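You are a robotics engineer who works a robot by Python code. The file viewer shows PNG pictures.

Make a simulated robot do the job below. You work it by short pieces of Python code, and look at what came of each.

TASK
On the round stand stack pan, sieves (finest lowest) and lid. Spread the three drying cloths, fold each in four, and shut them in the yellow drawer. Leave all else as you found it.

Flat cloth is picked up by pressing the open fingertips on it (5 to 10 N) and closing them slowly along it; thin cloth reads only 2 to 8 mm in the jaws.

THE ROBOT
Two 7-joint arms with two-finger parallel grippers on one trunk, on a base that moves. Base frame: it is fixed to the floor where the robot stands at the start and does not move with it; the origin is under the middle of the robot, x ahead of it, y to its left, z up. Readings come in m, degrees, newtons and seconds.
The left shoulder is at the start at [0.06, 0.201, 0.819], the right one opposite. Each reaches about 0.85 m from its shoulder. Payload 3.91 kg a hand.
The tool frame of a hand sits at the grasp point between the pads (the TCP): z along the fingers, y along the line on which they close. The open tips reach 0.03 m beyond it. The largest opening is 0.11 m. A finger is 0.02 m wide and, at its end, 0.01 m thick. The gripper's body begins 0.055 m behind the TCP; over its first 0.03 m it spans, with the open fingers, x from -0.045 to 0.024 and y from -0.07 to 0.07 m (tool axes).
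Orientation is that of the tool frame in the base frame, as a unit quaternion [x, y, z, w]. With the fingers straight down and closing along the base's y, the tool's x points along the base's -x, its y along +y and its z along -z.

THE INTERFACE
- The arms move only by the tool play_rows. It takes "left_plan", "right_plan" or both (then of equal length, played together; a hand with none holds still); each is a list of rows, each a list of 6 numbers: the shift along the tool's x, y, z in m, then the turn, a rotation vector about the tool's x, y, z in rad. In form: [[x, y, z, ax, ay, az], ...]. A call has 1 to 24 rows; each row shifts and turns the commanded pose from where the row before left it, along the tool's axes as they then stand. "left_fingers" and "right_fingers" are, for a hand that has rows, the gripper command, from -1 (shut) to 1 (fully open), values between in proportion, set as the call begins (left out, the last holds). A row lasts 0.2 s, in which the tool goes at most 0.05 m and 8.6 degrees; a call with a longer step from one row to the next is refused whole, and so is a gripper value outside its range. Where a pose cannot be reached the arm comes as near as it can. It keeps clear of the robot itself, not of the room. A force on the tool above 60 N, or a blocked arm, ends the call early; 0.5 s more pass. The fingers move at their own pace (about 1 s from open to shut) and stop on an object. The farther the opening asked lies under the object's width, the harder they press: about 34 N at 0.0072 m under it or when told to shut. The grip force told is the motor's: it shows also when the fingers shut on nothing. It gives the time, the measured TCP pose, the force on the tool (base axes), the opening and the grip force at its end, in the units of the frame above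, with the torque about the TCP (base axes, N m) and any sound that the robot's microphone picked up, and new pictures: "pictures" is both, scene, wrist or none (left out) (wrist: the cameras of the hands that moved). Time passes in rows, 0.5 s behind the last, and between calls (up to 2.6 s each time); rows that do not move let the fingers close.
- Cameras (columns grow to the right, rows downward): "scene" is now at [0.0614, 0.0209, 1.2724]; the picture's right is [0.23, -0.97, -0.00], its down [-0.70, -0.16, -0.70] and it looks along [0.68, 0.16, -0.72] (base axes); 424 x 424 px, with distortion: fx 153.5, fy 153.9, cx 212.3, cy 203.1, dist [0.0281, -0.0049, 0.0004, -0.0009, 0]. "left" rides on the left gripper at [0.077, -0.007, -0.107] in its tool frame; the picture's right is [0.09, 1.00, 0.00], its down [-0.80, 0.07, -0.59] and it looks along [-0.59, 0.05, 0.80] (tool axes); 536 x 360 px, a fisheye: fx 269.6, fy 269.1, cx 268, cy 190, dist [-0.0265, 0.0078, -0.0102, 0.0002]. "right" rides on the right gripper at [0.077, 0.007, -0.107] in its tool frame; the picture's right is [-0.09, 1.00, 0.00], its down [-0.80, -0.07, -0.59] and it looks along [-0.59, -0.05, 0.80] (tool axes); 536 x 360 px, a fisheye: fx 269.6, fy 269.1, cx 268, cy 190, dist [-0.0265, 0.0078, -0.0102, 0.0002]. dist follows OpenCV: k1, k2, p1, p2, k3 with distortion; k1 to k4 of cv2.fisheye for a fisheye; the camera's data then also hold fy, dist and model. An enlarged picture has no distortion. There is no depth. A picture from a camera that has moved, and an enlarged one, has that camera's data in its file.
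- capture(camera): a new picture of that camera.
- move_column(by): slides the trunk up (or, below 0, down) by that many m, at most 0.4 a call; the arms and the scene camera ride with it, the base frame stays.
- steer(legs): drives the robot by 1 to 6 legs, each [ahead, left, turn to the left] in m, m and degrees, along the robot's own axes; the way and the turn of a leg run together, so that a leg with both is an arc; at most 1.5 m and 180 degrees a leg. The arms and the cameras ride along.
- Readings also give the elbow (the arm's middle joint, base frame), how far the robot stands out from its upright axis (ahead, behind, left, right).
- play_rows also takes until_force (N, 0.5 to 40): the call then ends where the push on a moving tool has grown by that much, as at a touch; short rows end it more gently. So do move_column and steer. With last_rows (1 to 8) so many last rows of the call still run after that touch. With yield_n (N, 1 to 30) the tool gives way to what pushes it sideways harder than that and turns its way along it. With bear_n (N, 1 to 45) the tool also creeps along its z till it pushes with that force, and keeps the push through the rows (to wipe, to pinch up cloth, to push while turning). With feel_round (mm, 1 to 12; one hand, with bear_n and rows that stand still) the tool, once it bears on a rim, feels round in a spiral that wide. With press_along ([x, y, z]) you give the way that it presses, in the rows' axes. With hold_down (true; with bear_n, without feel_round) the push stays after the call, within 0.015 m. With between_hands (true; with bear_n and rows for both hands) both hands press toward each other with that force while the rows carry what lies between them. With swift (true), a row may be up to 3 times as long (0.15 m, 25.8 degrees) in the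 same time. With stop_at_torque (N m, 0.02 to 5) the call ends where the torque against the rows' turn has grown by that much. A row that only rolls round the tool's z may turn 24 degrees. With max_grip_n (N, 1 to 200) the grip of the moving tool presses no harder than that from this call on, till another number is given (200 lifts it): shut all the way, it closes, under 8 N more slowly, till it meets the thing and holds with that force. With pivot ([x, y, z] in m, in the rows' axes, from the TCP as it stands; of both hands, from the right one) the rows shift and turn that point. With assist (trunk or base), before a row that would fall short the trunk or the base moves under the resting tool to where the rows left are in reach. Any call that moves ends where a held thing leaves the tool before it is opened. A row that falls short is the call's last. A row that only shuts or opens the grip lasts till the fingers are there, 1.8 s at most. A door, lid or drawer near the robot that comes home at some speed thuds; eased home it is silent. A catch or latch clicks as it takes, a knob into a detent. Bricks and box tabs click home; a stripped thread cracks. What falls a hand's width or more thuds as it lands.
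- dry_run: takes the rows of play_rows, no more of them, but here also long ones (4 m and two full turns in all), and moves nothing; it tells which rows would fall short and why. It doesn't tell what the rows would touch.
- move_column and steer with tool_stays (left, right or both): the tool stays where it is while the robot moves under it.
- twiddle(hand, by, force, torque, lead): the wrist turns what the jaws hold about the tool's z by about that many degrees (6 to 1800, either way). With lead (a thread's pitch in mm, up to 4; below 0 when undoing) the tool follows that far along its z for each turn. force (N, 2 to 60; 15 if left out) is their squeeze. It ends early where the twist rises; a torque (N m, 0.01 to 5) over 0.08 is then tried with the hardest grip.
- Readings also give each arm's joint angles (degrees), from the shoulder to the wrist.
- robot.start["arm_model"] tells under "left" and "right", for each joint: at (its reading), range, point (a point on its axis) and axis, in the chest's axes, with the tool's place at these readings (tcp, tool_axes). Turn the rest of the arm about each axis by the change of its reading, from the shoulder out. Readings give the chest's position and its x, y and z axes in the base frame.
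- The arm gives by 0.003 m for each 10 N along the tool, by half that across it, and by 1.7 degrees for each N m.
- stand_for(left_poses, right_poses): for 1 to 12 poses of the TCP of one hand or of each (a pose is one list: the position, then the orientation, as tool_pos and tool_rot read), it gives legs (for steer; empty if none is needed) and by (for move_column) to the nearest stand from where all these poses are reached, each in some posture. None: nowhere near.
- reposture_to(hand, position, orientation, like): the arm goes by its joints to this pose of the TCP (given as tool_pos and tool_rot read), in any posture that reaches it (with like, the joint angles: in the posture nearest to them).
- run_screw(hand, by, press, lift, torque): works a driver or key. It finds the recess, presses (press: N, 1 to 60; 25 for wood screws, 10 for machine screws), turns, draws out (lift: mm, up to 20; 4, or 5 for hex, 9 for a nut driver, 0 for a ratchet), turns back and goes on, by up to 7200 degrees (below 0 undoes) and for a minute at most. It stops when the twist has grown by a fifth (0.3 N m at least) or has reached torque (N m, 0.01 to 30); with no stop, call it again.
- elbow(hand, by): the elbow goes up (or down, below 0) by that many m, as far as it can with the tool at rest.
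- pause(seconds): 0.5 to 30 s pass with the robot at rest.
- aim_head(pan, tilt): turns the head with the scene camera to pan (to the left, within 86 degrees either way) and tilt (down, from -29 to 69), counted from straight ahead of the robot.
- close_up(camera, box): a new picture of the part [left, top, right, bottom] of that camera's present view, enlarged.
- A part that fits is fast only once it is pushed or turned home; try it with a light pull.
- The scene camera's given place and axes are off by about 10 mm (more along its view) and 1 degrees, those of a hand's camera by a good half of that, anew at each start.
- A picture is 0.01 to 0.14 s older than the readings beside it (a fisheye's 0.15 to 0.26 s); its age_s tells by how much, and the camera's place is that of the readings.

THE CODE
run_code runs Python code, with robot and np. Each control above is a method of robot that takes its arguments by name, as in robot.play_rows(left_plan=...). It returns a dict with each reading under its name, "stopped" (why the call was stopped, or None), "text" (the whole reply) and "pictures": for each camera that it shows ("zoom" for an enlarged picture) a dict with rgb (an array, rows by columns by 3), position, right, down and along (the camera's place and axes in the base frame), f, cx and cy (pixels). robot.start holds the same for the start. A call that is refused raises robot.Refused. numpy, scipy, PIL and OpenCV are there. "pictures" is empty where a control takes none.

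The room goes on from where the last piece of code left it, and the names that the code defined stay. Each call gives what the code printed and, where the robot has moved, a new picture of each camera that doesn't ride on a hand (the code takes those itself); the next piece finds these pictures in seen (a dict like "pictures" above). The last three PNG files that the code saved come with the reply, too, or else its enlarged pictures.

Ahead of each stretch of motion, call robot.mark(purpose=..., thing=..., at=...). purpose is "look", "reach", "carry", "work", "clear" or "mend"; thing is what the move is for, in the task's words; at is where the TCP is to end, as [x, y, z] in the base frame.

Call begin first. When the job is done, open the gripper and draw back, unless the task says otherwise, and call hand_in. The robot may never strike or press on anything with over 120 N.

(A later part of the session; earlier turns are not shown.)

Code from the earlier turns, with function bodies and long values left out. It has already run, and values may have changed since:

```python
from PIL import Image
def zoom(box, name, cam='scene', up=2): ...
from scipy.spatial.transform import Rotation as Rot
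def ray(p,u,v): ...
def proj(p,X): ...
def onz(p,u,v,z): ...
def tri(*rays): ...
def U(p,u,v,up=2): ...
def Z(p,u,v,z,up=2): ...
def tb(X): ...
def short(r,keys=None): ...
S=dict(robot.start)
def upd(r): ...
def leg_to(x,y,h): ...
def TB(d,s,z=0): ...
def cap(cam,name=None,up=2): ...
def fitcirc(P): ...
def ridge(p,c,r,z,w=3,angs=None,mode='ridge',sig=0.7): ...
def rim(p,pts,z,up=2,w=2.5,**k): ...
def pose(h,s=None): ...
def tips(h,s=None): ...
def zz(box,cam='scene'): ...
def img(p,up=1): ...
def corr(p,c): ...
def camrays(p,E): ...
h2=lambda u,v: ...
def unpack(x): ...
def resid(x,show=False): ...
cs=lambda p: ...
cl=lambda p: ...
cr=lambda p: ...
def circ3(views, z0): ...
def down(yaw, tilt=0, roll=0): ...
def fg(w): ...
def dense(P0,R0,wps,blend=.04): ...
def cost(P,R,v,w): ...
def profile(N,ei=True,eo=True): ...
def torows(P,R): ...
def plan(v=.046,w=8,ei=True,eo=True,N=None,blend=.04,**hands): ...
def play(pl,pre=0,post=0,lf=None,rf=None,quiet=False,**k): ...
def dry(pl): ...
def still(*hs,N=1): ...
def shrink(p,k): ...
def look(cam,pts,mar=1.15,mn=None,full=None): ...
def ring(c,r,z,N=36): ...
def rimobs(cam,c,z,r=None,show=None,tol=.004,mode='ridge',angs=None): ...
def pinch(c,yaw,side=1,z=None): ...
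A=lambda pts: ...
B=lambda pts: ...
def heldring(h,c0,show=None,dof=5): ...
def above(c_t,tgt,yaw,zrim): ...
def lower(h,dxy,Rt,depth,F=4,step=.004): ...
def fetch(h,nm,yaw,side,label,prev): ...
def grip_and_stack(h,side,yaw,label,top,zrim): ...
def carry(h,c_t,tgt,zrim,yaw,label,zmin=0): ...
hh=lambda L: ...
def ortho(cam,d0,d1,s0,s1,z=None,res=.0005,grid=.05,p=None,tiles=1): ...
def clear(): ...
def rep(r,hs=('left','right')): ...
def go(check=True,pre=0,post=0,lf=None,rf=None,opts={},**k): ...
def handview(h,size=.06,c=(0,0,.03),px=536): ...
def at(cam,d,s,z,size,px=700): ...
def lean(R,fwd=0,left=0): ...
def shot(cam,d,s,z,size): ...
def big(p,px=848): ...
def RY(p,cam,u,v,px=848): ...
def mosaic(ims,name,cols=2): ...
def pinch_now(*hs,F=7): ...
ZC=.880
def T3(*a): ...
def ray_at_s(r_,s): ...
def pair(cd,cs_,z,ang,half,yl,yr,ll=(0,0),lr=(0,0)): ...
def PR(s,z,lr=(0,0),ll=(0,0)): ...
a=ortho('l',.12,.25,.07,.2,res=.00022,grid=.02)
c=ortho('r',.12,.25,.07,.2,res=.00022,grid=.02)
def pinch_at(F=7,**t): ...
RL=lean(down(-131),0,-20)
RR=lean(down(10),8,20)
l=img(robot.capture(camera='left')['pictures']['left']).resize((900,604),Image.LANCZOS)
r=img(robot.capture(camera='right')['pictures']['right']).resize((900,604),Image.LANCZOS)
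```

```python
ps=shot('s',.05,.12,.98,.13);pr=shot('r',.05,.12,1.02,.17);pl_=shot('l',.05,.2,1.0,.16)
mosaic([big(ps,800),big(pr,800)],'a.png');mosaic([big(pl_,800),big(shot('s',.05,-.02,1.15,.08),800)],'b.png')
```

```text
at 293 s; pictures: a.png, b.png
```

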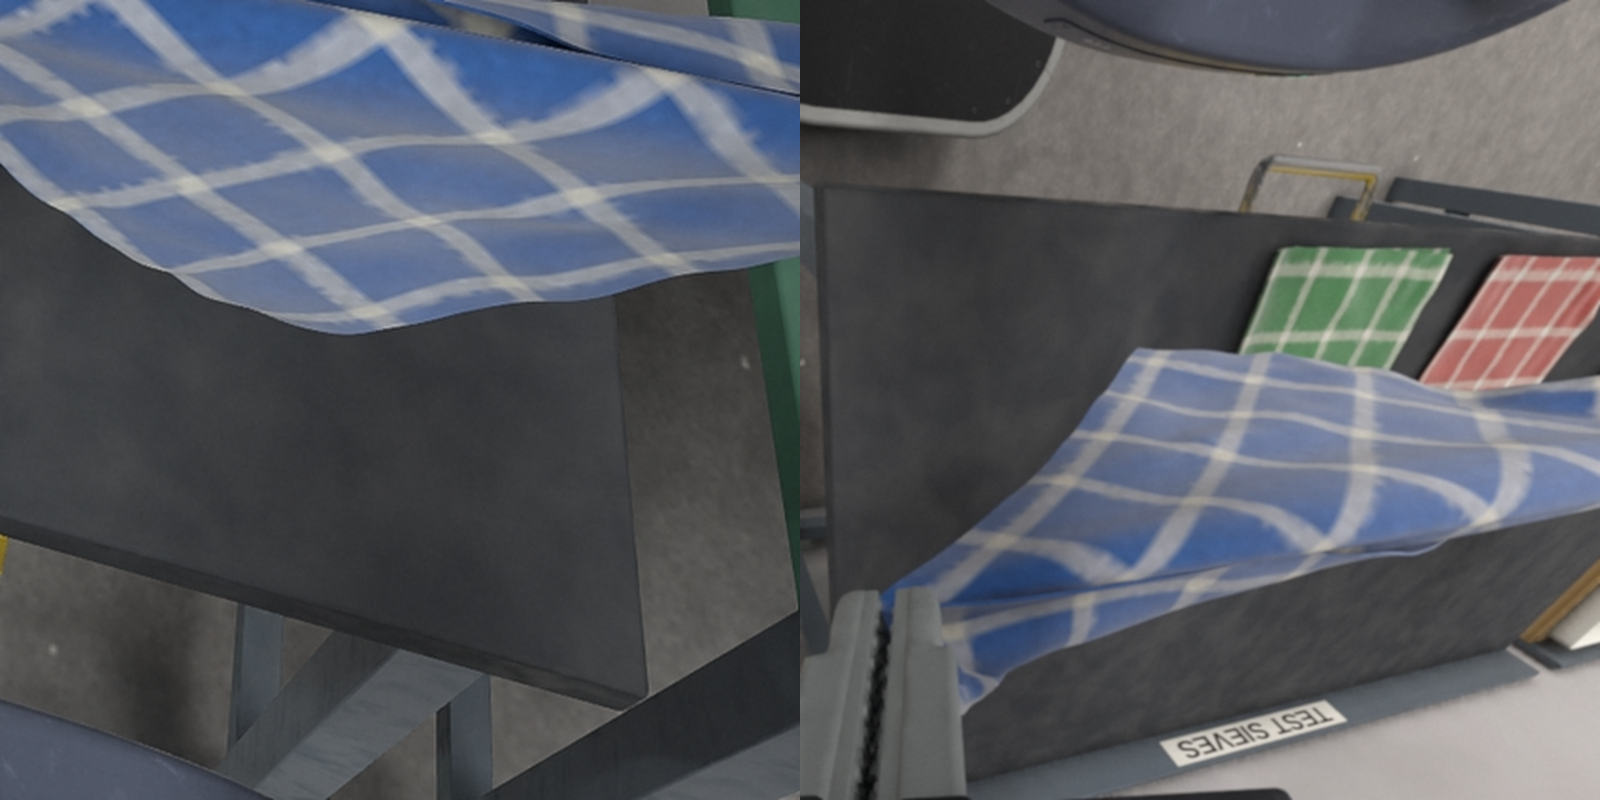

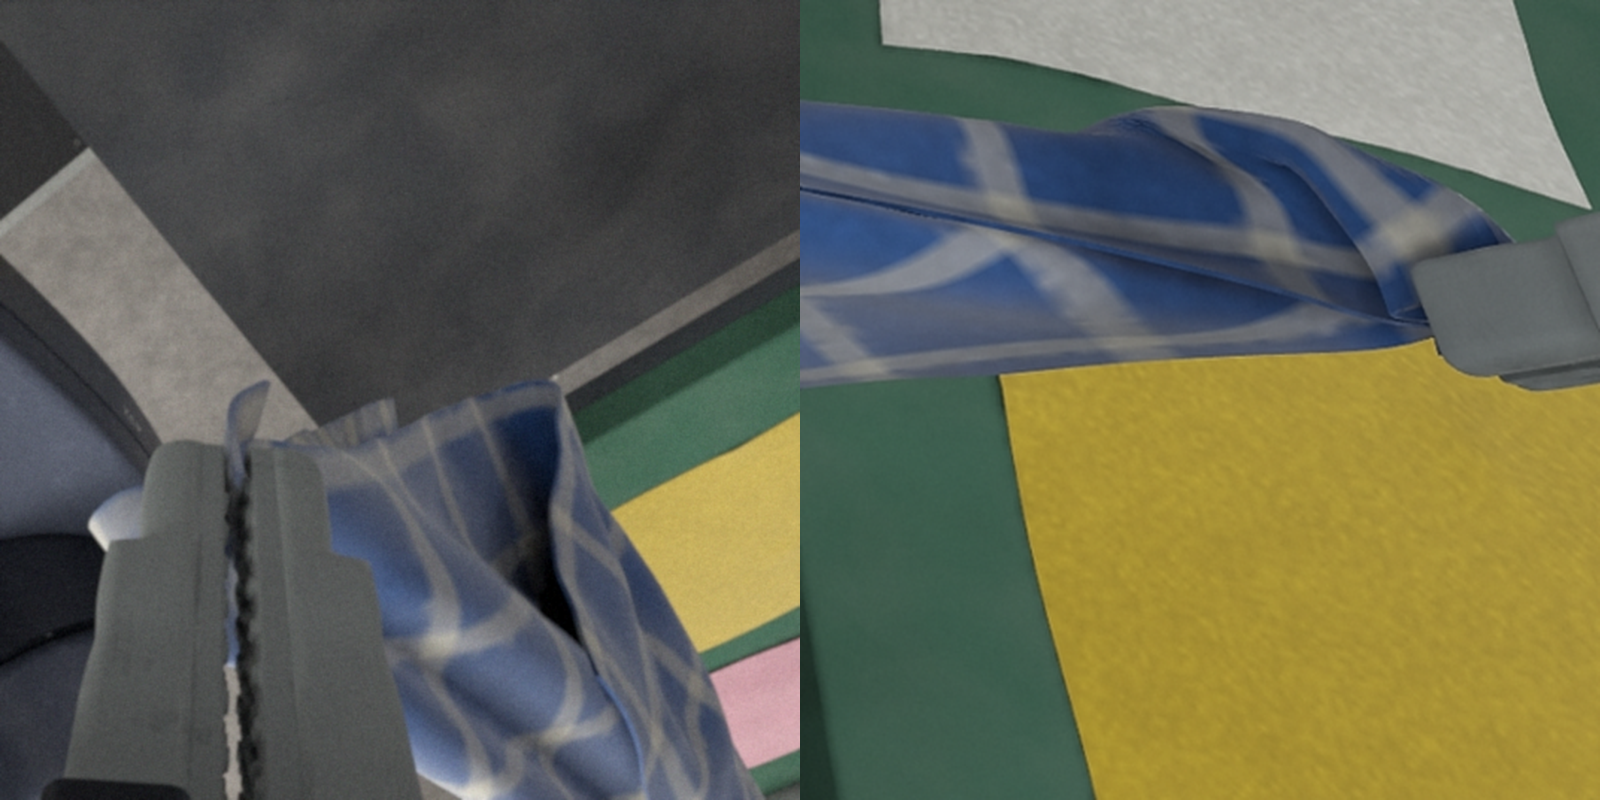

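```python
T3((pr,'r',335,348),(pl_,'l',268,382));T3((pr,'r',335,348),(ps,'s',350,333));T3((pr,'r',335,348),(pl_,'l',392,400))
T3((pr,'r',355,357),(ps,'s',372,313))
T3((pr,'r',315,405),(ps,'s',510,283))
T3((pr,'r',315,405),(ps,'s',372,313))
pr2=shot('r',.03,.13,.95,.06);ps2=shot('s',.03,.13,.95,.06);pl2=shot('l',.03,.13,.95,.06)
mosaic([big(p,600) for p in(ps2,pr2,pl2)],'a.png',3)
```

```text
[0.032  0.1813 0.9433] [0.0247, 0.0247]
[0.0422 0.1381 0.9886] [0.0002, 0.0002]
[0.0493 0.1596 0.9617] [0.001, 0.001]
[0.0409 0.1355 1.0102] [0.0003, 0.0003]
[0.0519 0.0979 1.0364] [0.0016, 0.0016]
[0.0608 0.1309 0.9906] [0.01, 0.01]
at 293 s; pictures: a.png
```

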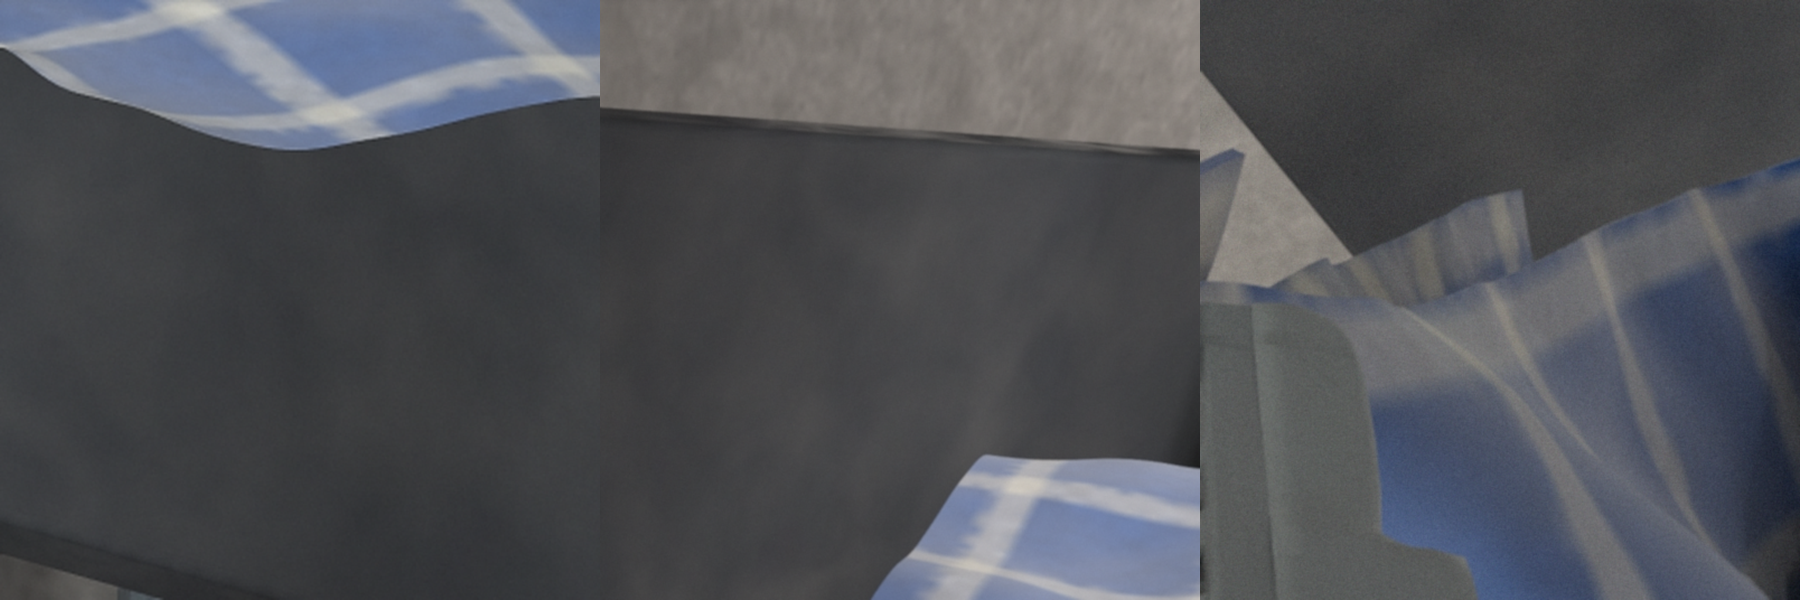

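```python
robot.mark(purpose='work',thing='spread the blue drying cloth',at=list(map(float,TB(.28,.32,.925))))
wp=[(-.028,1.17,0),(-.028,1.055,0),(.10,1.0,0),(.2,.96,0),(.285,.93,0)]
go(left=[(TB(d,.325,z),RL) for d,z,_ in wp],right=[(TB(d,-.112,z+.008*(d>.05)),RR) for d,z,_ in wp],v=.035,blend=.03,post=1)
mosaic([ortho('s',-.03,.36,-.16,.40,res=.0006),big(robot.capture(camera='scene')['pictures']['scene'],848)],'a.png')
```

```text
t 297.3 stopped: None
   left tb [0.2862 0.3242 0.9297] gap 0.0024 F [-0.5, -0.7, 0.6] T [0.03, -0.02, 0.01] j [15.2, 50.4, 35.1, 84.6, -32.6, 55.4, -102.5]
   right tb [ 0.2864 -0.1116  0.9391] gap 0.003 F [0.4, 1.1, -0.2] T [-0.01, 0.03, 0.02] j [3.4, 39.6, -29.2, 80.0, 25.1, 59.0, -47.7]
   left elbow [0.0581 0.5715 1.248 ] axis-to-stack 0.401
at 297 s; pictures: scene, a.png
```

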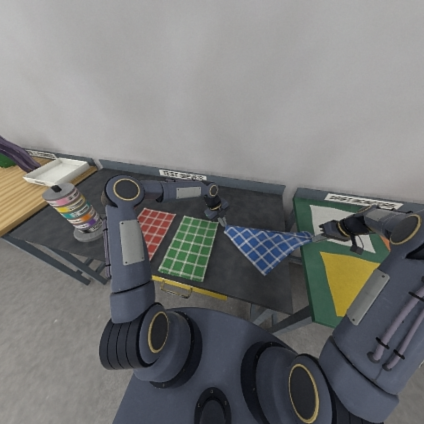

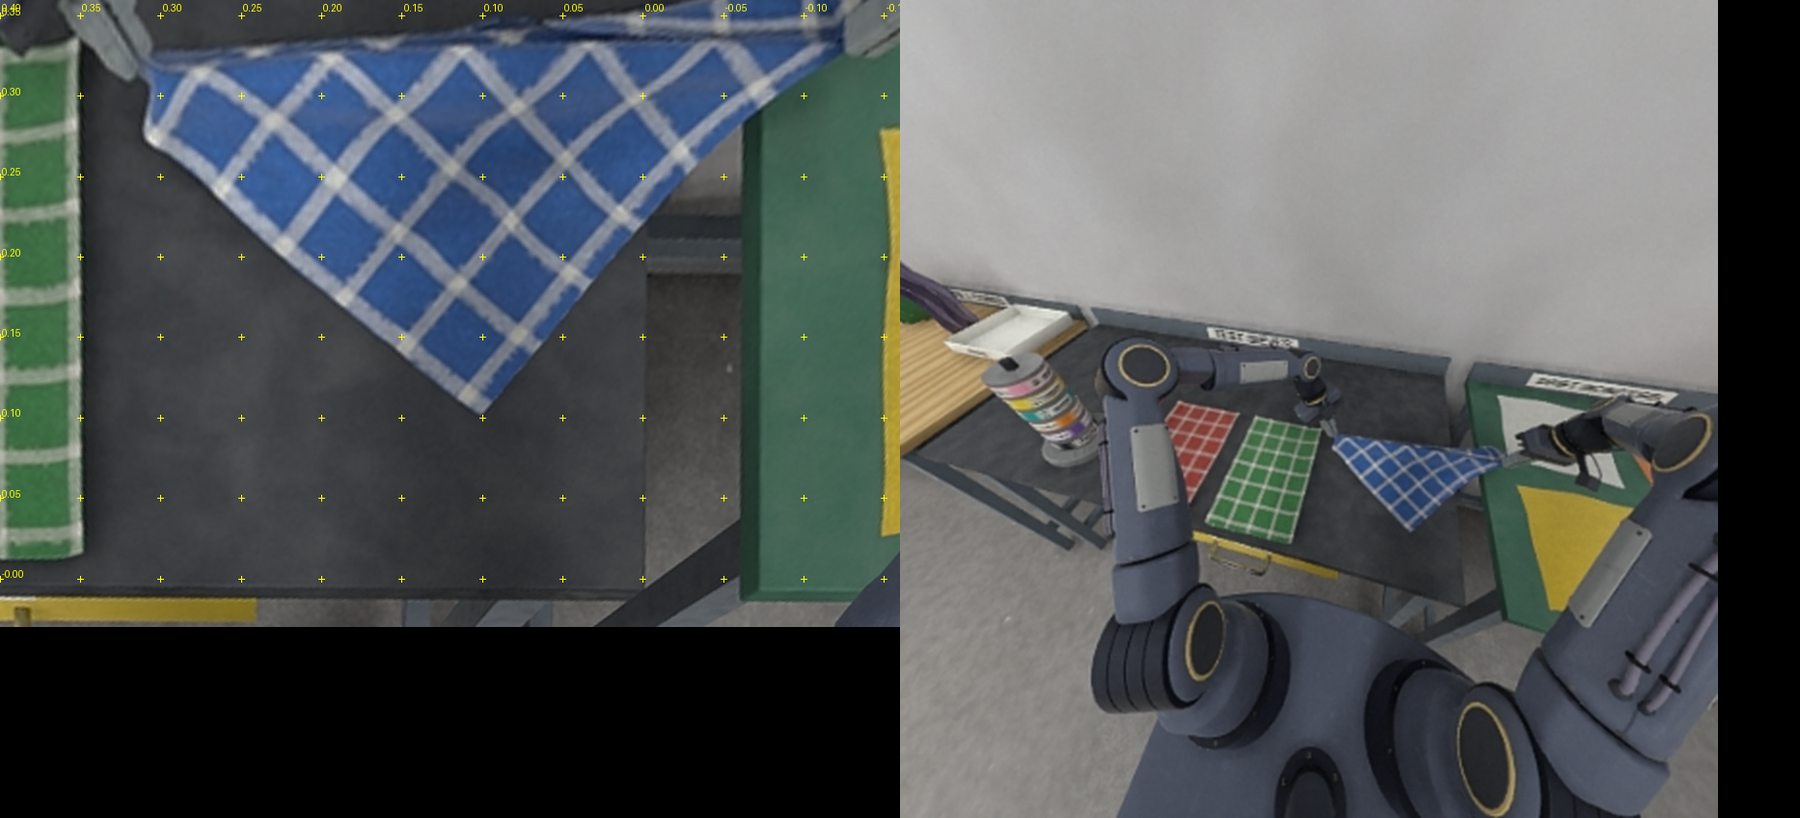

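```python
mosaic([big(shot('s',.28,.27,.89,.07),800),big(shot('s',.28,-.06,.9,.07),800)],'a.png')
mosaic([big(shot('l',.27,.27,.88,.09),800),big(shot('r',.28,-.04,.89,.09),800)],'b.png')
l=img(robot.capture(camera='left')['pictures']['left']).resize((900,604),Image.LANCZOS);r=img(robot.capture(camera='right')['pictures']['right']).resize((900,604),Image.LANCZOS)
mosaic([l,r],'c.png')
```

```text
at 297 s; pictures: a.png, b.png, c.png
```

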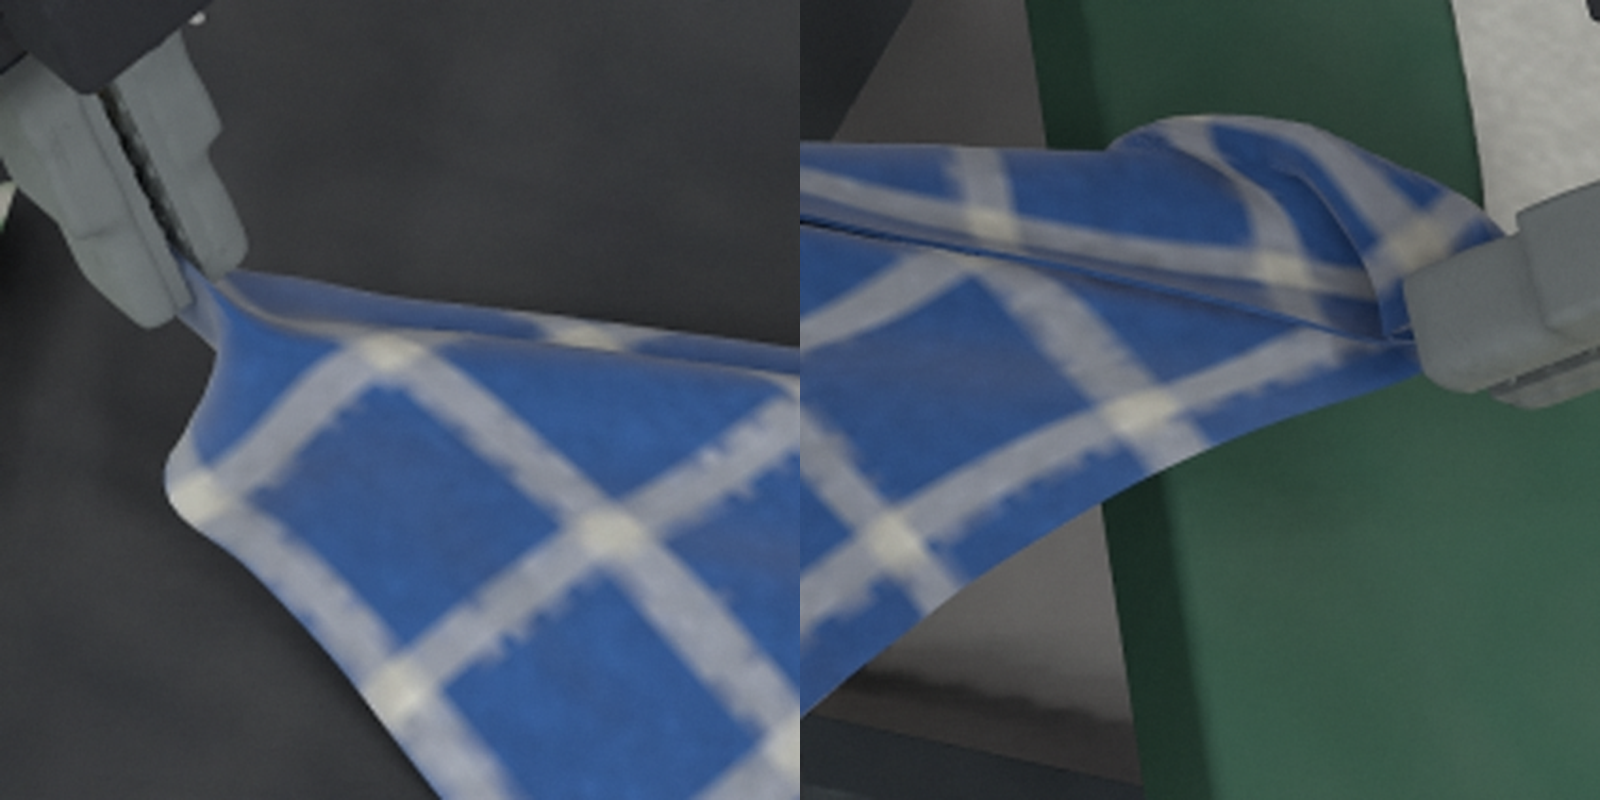

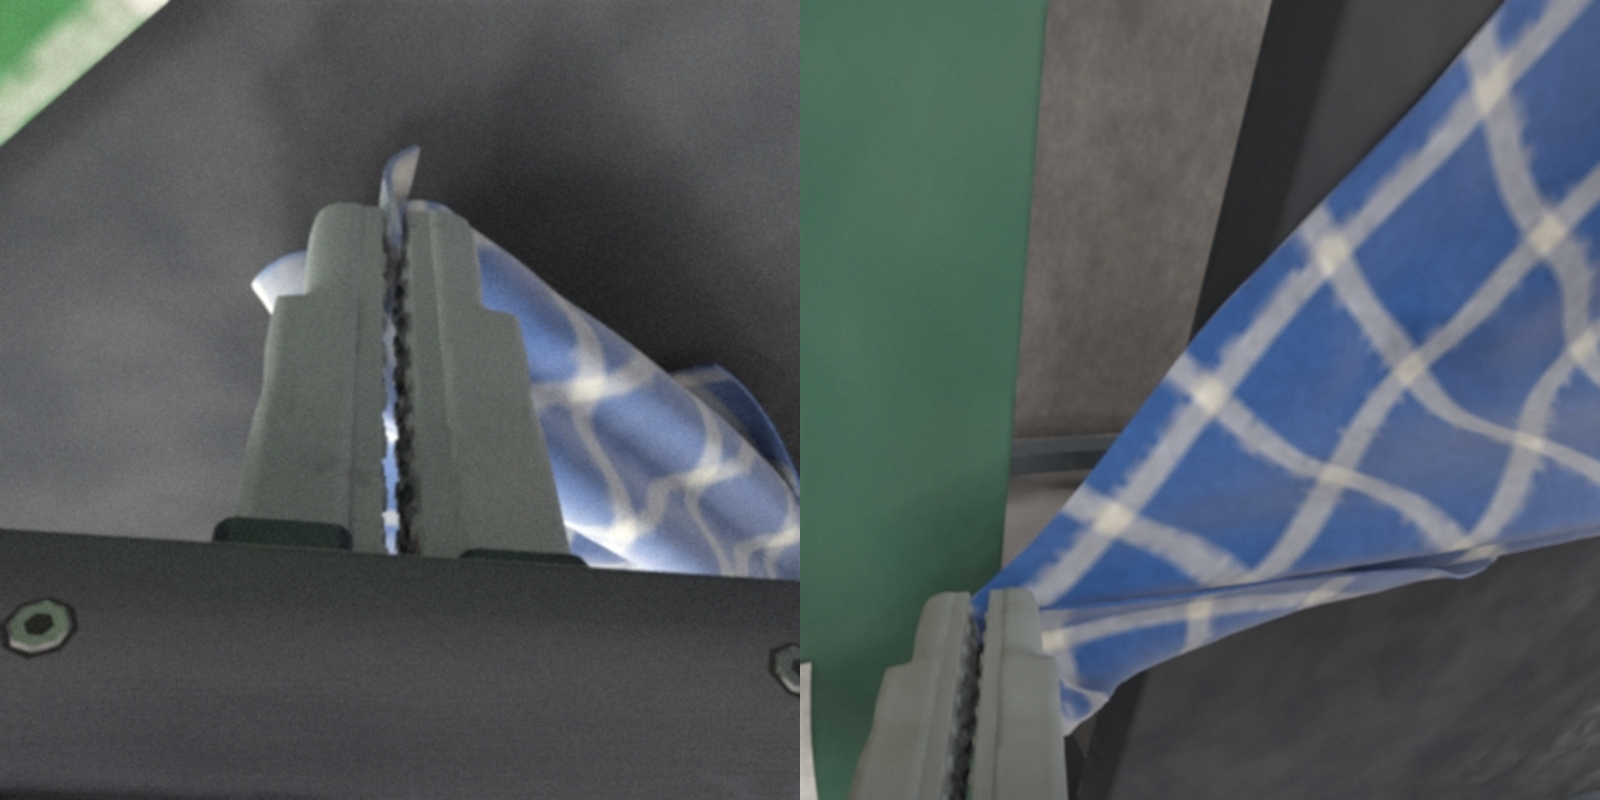

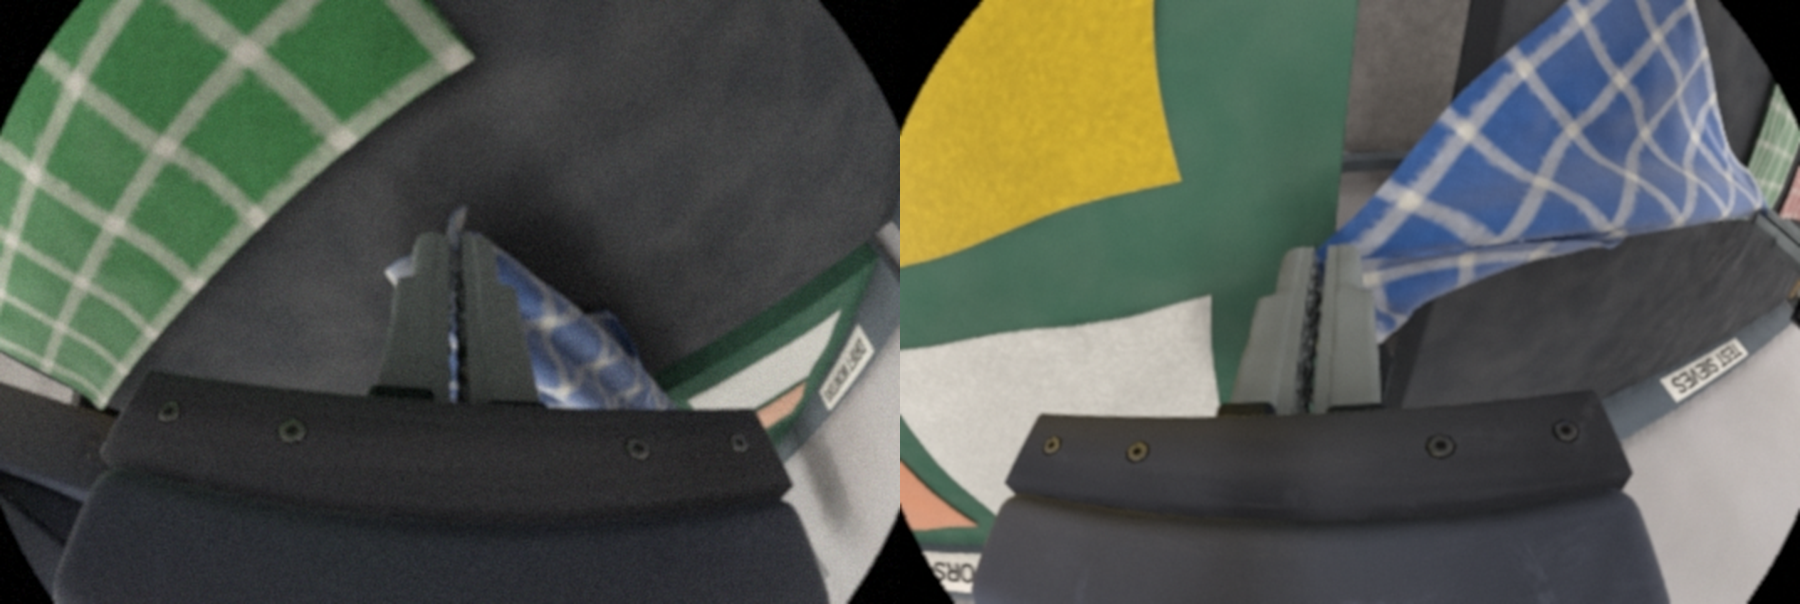

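```python
robot.mark(purpose='clear',thing='blue drying cloth',at=list(map(float,TB(.355,.04,.915))))
go(right=[(TB(.33,-.04,.935),lean(down(0),8,12)),(TB(.355,.04,.915),lean(down(-15),8,5))],v=.04)
play(still('right',N=1),rf=.044)
mosaic([ortho('s',.05,.45,-.1,.36,res=.00055),handview('right',.09,px=727)],'a.png')
```

```text
t 299.1 stopped: None
   right tb [0.3557 0.0399 0.9151] gap 0.003 F [0.0, 0.1, 0.2] T [-0.01, 0.0, 0.01] j [-23.6, 55.5, -41.1, 74.8, 23.8, 50.3, -0.3]
t 300.0 stopped: None
   right tb [0.3555 0.0399 0.9155] gap 0.0435 F [-0.1, 0.2, -0.2] T [-0.01, -0.01, -0.01] j [-23.6, 55.5, -41.2, 74.7, 23.7, 50.6, -0.1]
at 300 s; pictures: scene, a.png
```

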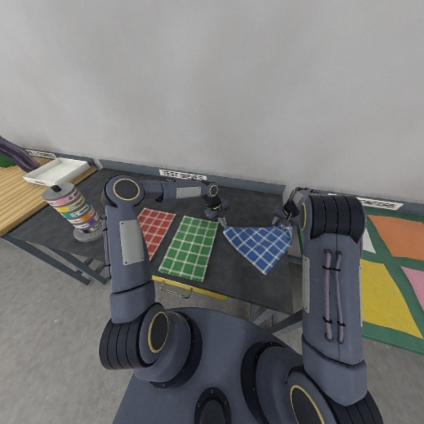

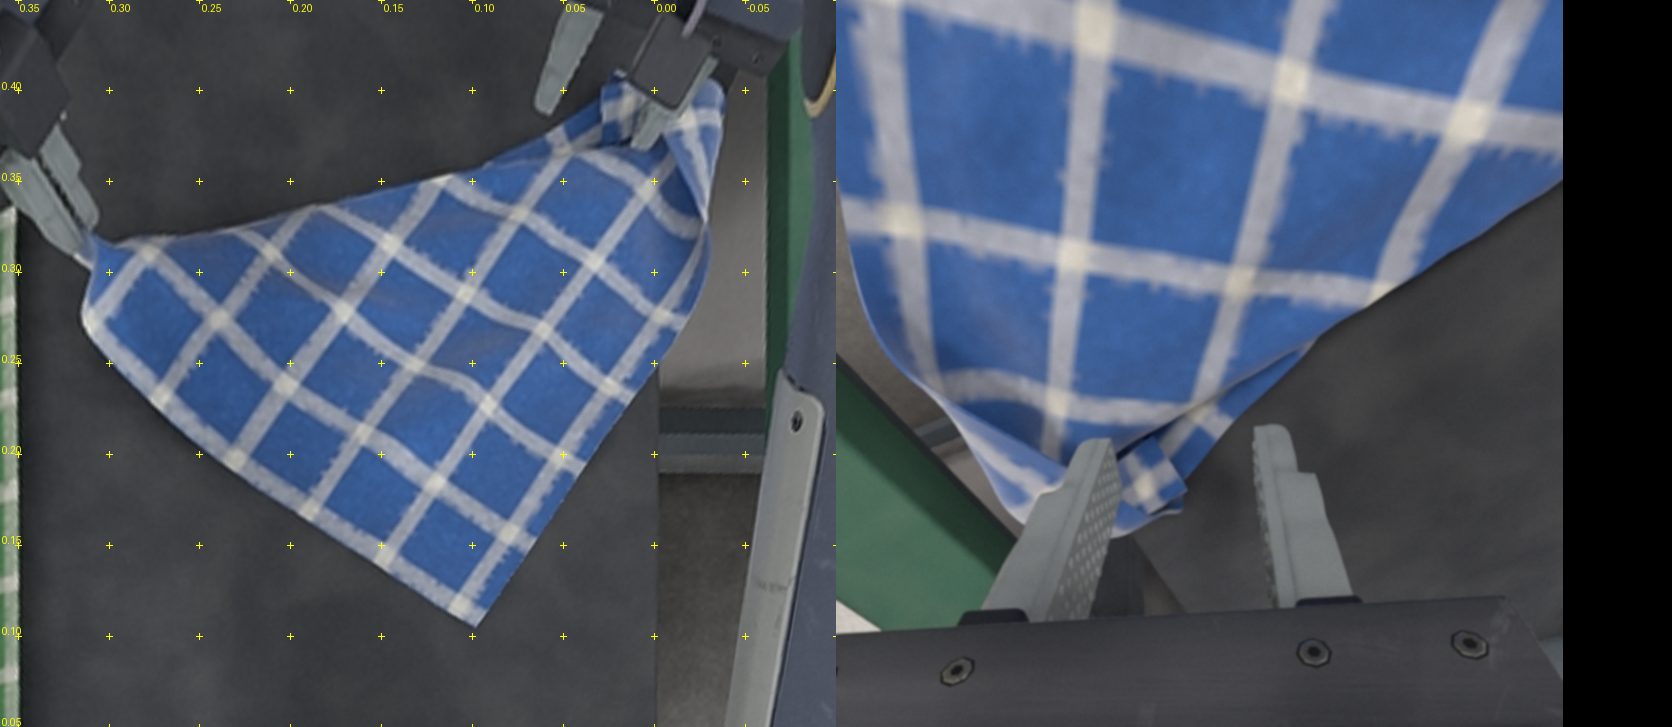

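```python
robot.mark(purpose='reach',thing='blue drying cloth',at=list(map(float,TB(.1303,.1177,ZC))))
go(right=[(TB(.35,.045,.955),lean(down(-17),6,3)),(TB(.15,.11,.94),down(-32)),(TB(.1303,.1177,ZC+.007),down(-32))],blend=.03,post=1)
mosaic([ortho('s',.07,.2,.05,.18,res=.0002,grid=.02),ortho('r',.07,.2,.05,.18,res=.0002,grid=.02)],'a.png')
```

```text
t 302.8 stopped: None
   right tb [0.1311 0.1176 0.8862] gap 0.0435 F [0.3, 0.3, 0.0] T [-0.03, 0.04, 0.0] j [-52.8, 47.1, -47.4, 118.6, 24.9, 33.4, 25.1]
at 303 s; pictures: scene, a.png
```

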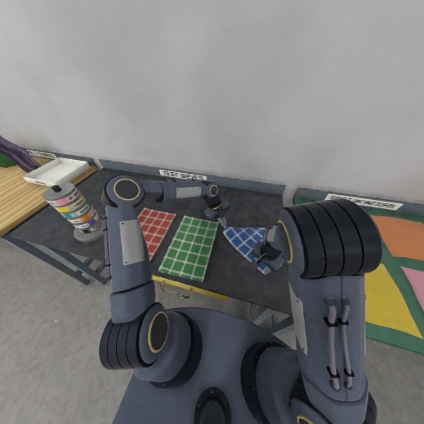

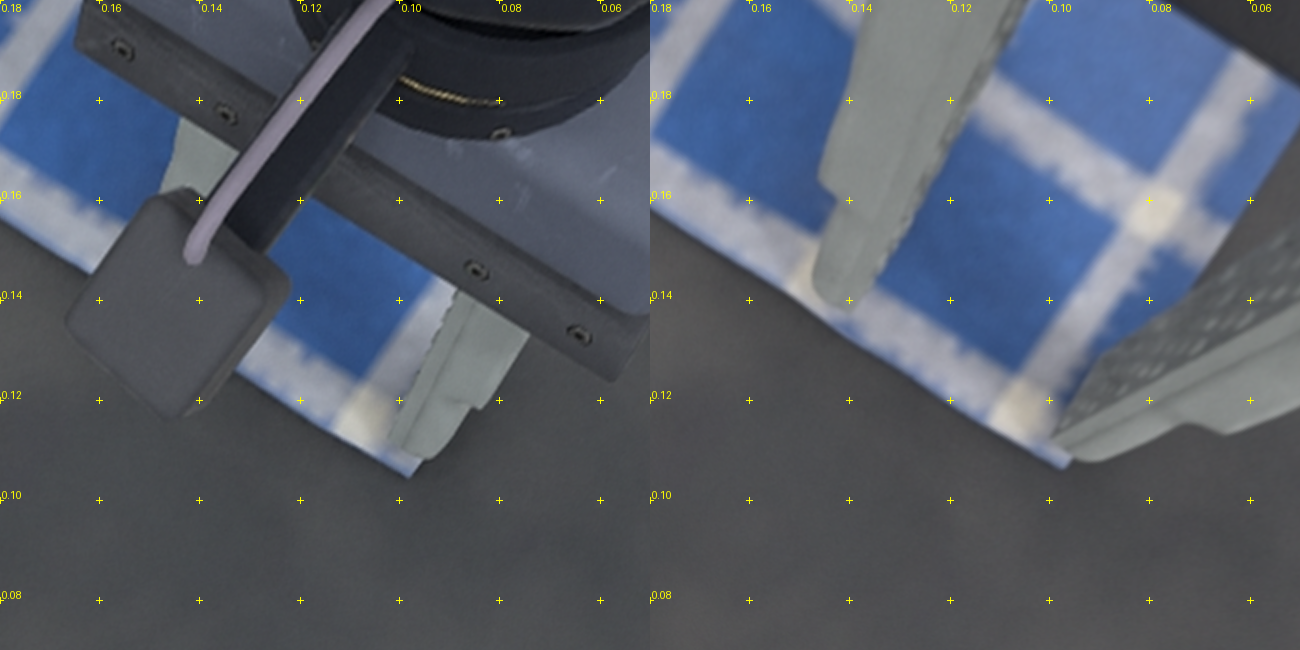

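```python
pinch_at(F=7,right=(.1318,.1185))
mosaic([big(shot('s',.13,.118,.86,.07),700),handview('right',px=700)],'a.png')
```

```text
touch z [0.8815] [[-0.4, 0.0, 8.4]] None
t 306.1 stopped: None
   right tb [0.1318 0.1184 0.8815] gap 0.0027 F [0.9, 0.2, 6.8] T [-0.07, 0.01, 0.02] j [-52.3, 47.8, -46.7, 118.6, 25.3, 32.3, 25.1]
at 306 s; pictures: scene, a.png
```

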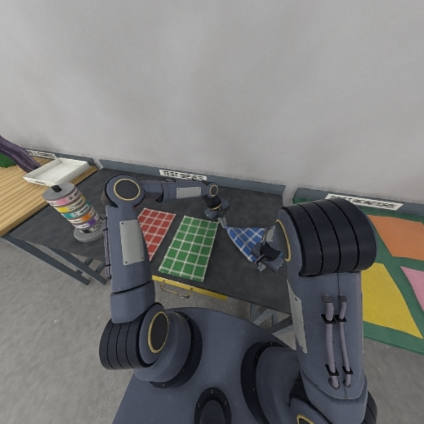

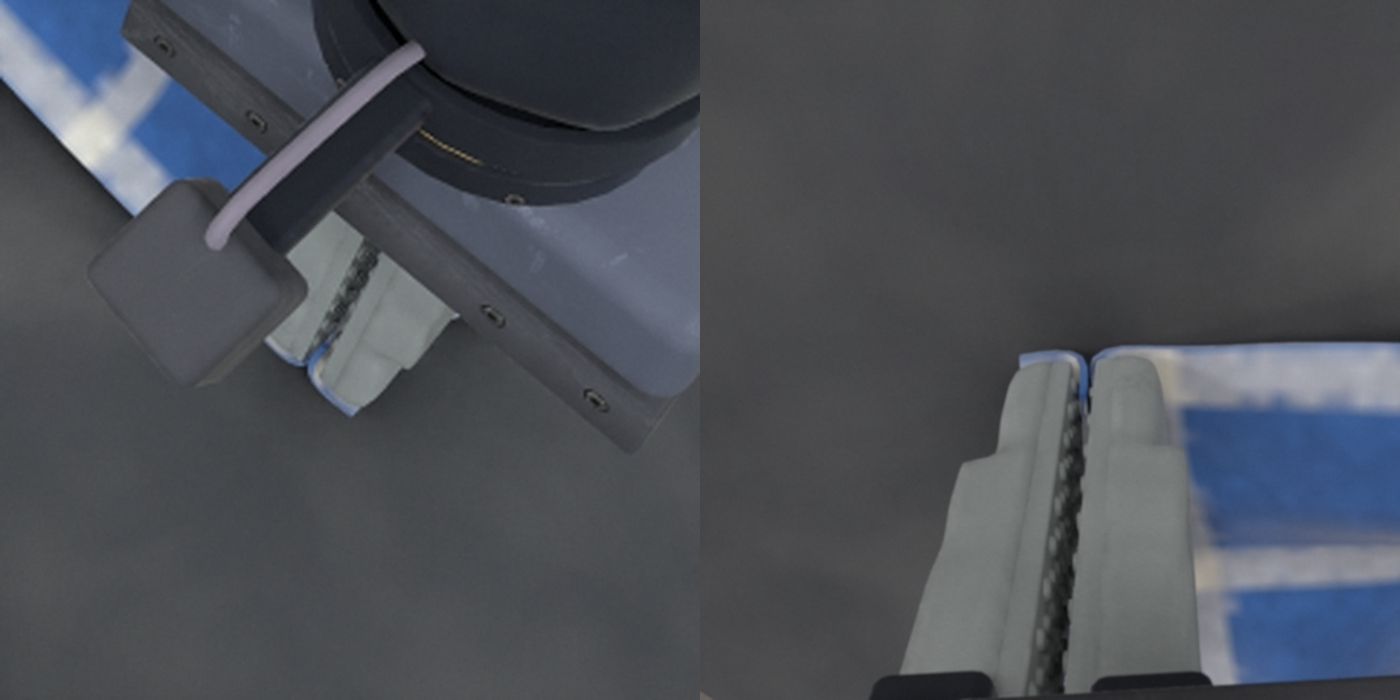

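```python
def TP(d,s,z,R,k=.025): return (TB(d,s,z)-R.apply([0,0,k]),R)
robot.mark(purpose='work',thing='spread the blue drying cloth',at=list(map(float,TB(.43,.31,1.3))))
L=[TP(.29,.314,.96,lean(down(-128),2,-16)),TP(.33,.31,1.12,lean(down(-105),25,-8)),TP(.45,.31,1.285,lean(down(-90),55,0))]
Rr_=[TP(.14,.112,.92,down(-31)),TP(.255,.066,1.11,lean(down(-15),25)),TP(.45,.056,1.285,lean(down(0),55,0))]
pl=plan(left=L,right=Rr_,v=.04);dry(pl)
def sim(pl,k=.025):
    o={}
    for a,rows in pl.items():
        P,R=pose(a[:-5]);T=[]
        for r in rows:
            P=P+R.apply(r[:3]);R=R*Rot.from_rotvec(r[3:]);T.append(tb(P+R.apply([0,0,k])))
        o[a[:-5]]=np.array(T)
    return o
o=sim(pl);print(np.linalg.norm(o['left']-o['right'],axis=1).round(3))
```

```text
dry 15 every row is in reach
[0.255 0.254 0.252 0.249 0.249 0.251 0.253 0.254 0.253 0.252 0.252 0.252 0.253 0.253 0.254]
at 306 s; pictures: scene
```

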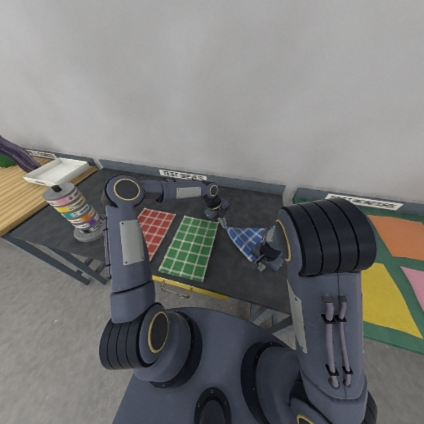

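```python
play(pl,post=3)
mosaic([big(shot('s',.45,.18,1.07,.26),848),big(robot.capture(camera='scene')['pictures']['scene'],848)],'a.png')
l=img(robot.capture(camera='left')['pictures']['left']).resize((900,604),Image.LANCZOS);r=img(robot.capture(camera='right')['pictures']['right']).resize((900,604),Image.LANCZOS)
mosaic([l,r],'b.png')
```

```text
t 310.6 stopped: None
   left tb [0.4273 0.3097 1.3002] gap 0.0024 F [-0.3, -0.1, 0.3] T [0.03, 0.09, -0.01] j [-17.8, 36.2, 20.5, 52.9, -59.5, 56.7, -52.7]
   right tb [0.4304 0.0556 1.2953] gap 0.0027 F [0.7, 0.6, 0.1] T [0.0, 0.11, -0.11] j [-43.1, 35.2, -50.9, 57.6, 7.5, 42.8, -0.9]
   left elbow [-0.0026  0.4693  1.346 ] axis-to-stack 0.539
at 312 s; pictures: scene, a.png, b.png
```

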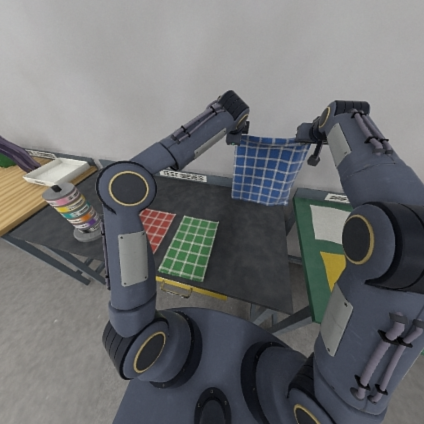

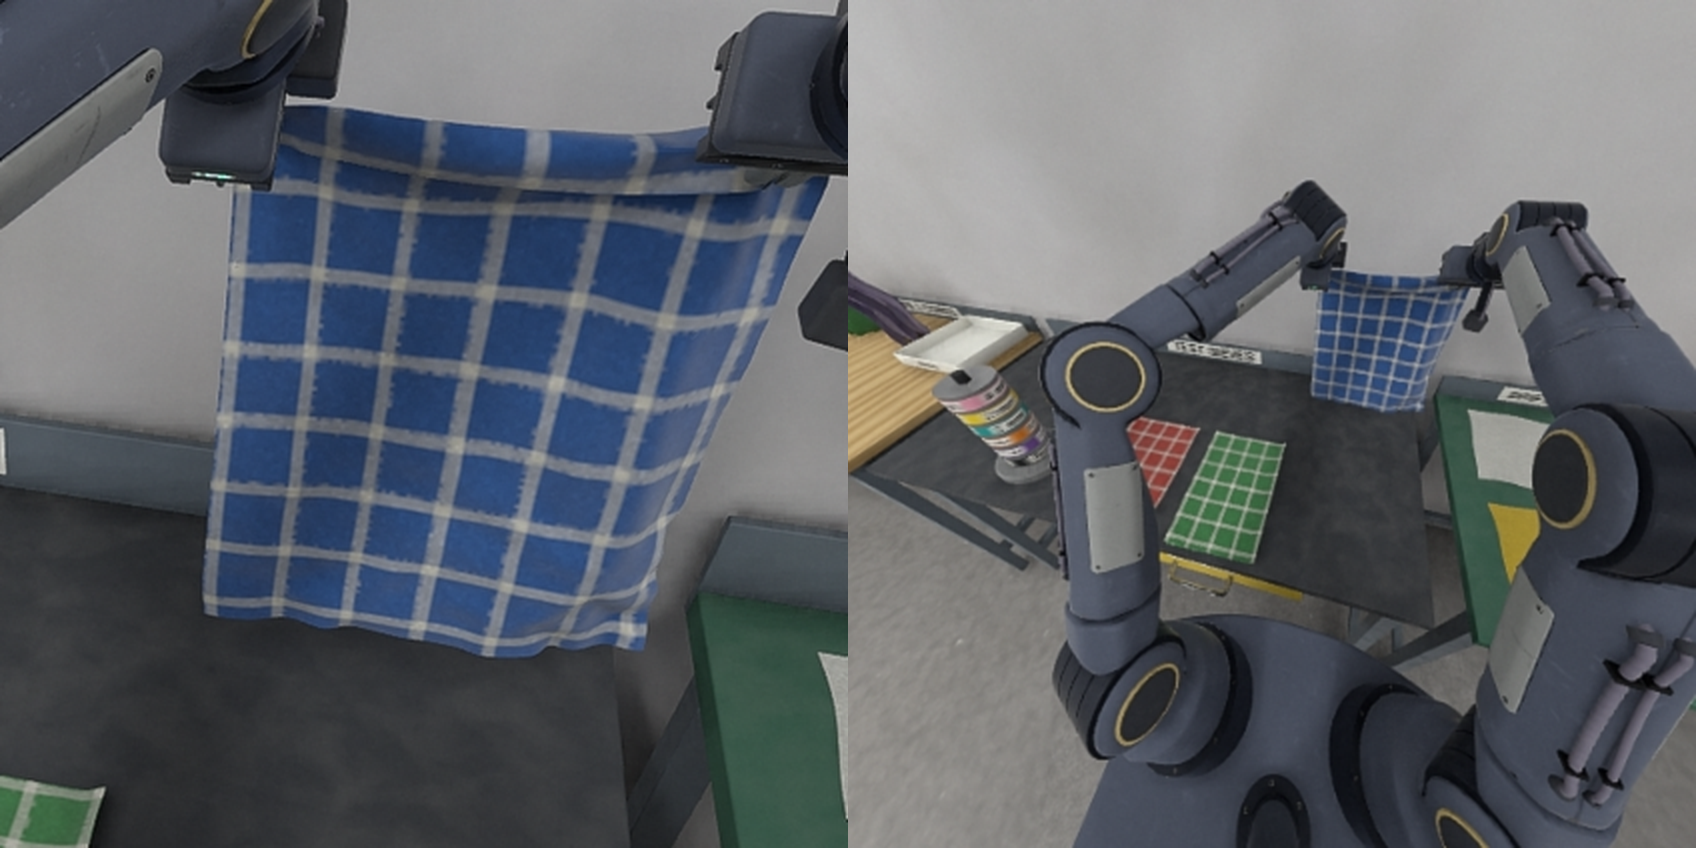

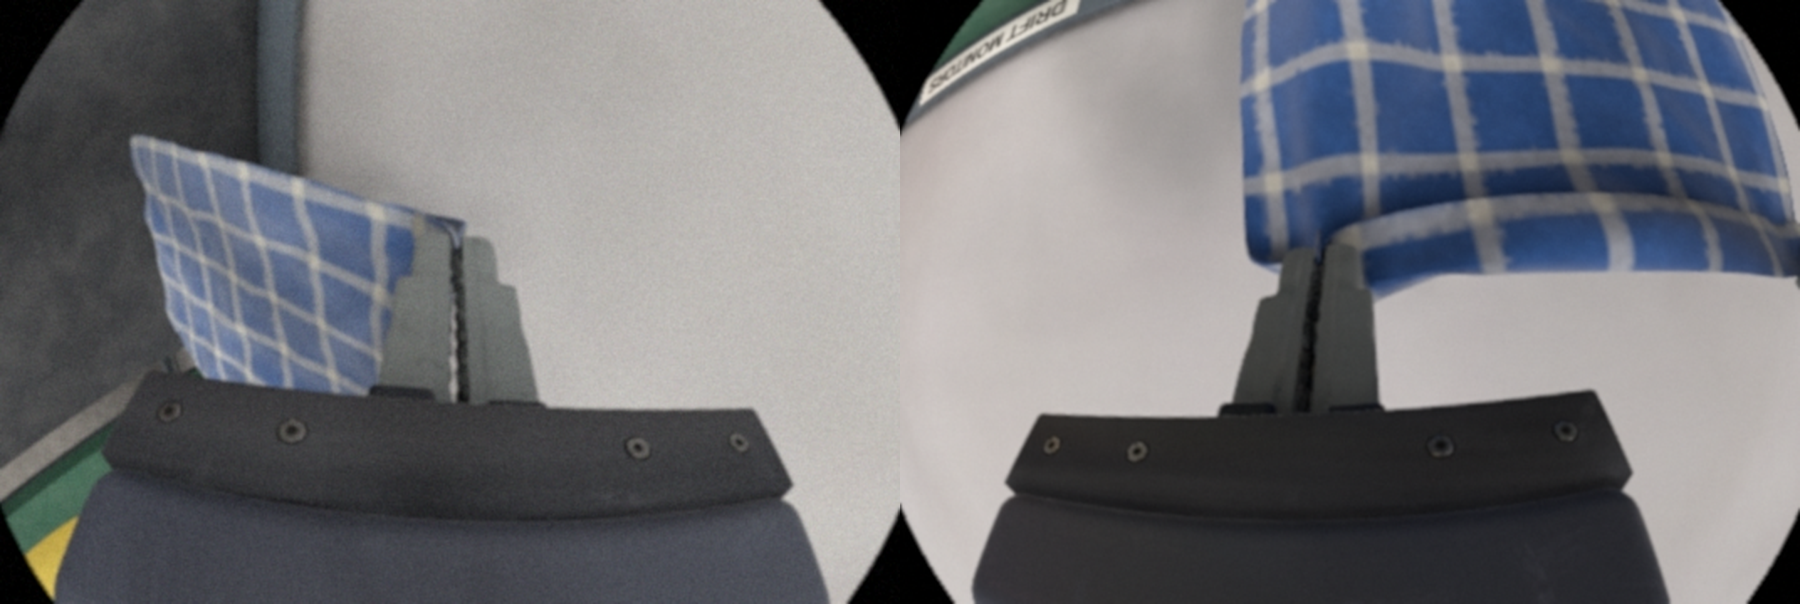

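```python
ps=shot('s',.46,.17,.92,.16);pl_=shot('l',.46,.2,.92,.14)
mosaic([big(ps,800),big(pl_,800)],'a.png')
mosaic([big(shot('s',.46,.04,.92,.05),700),big(shot('l',.46,.04,.92,.06),700)],'b.png')
```

```text
at 318 s; pictures: a.png, b.png
```

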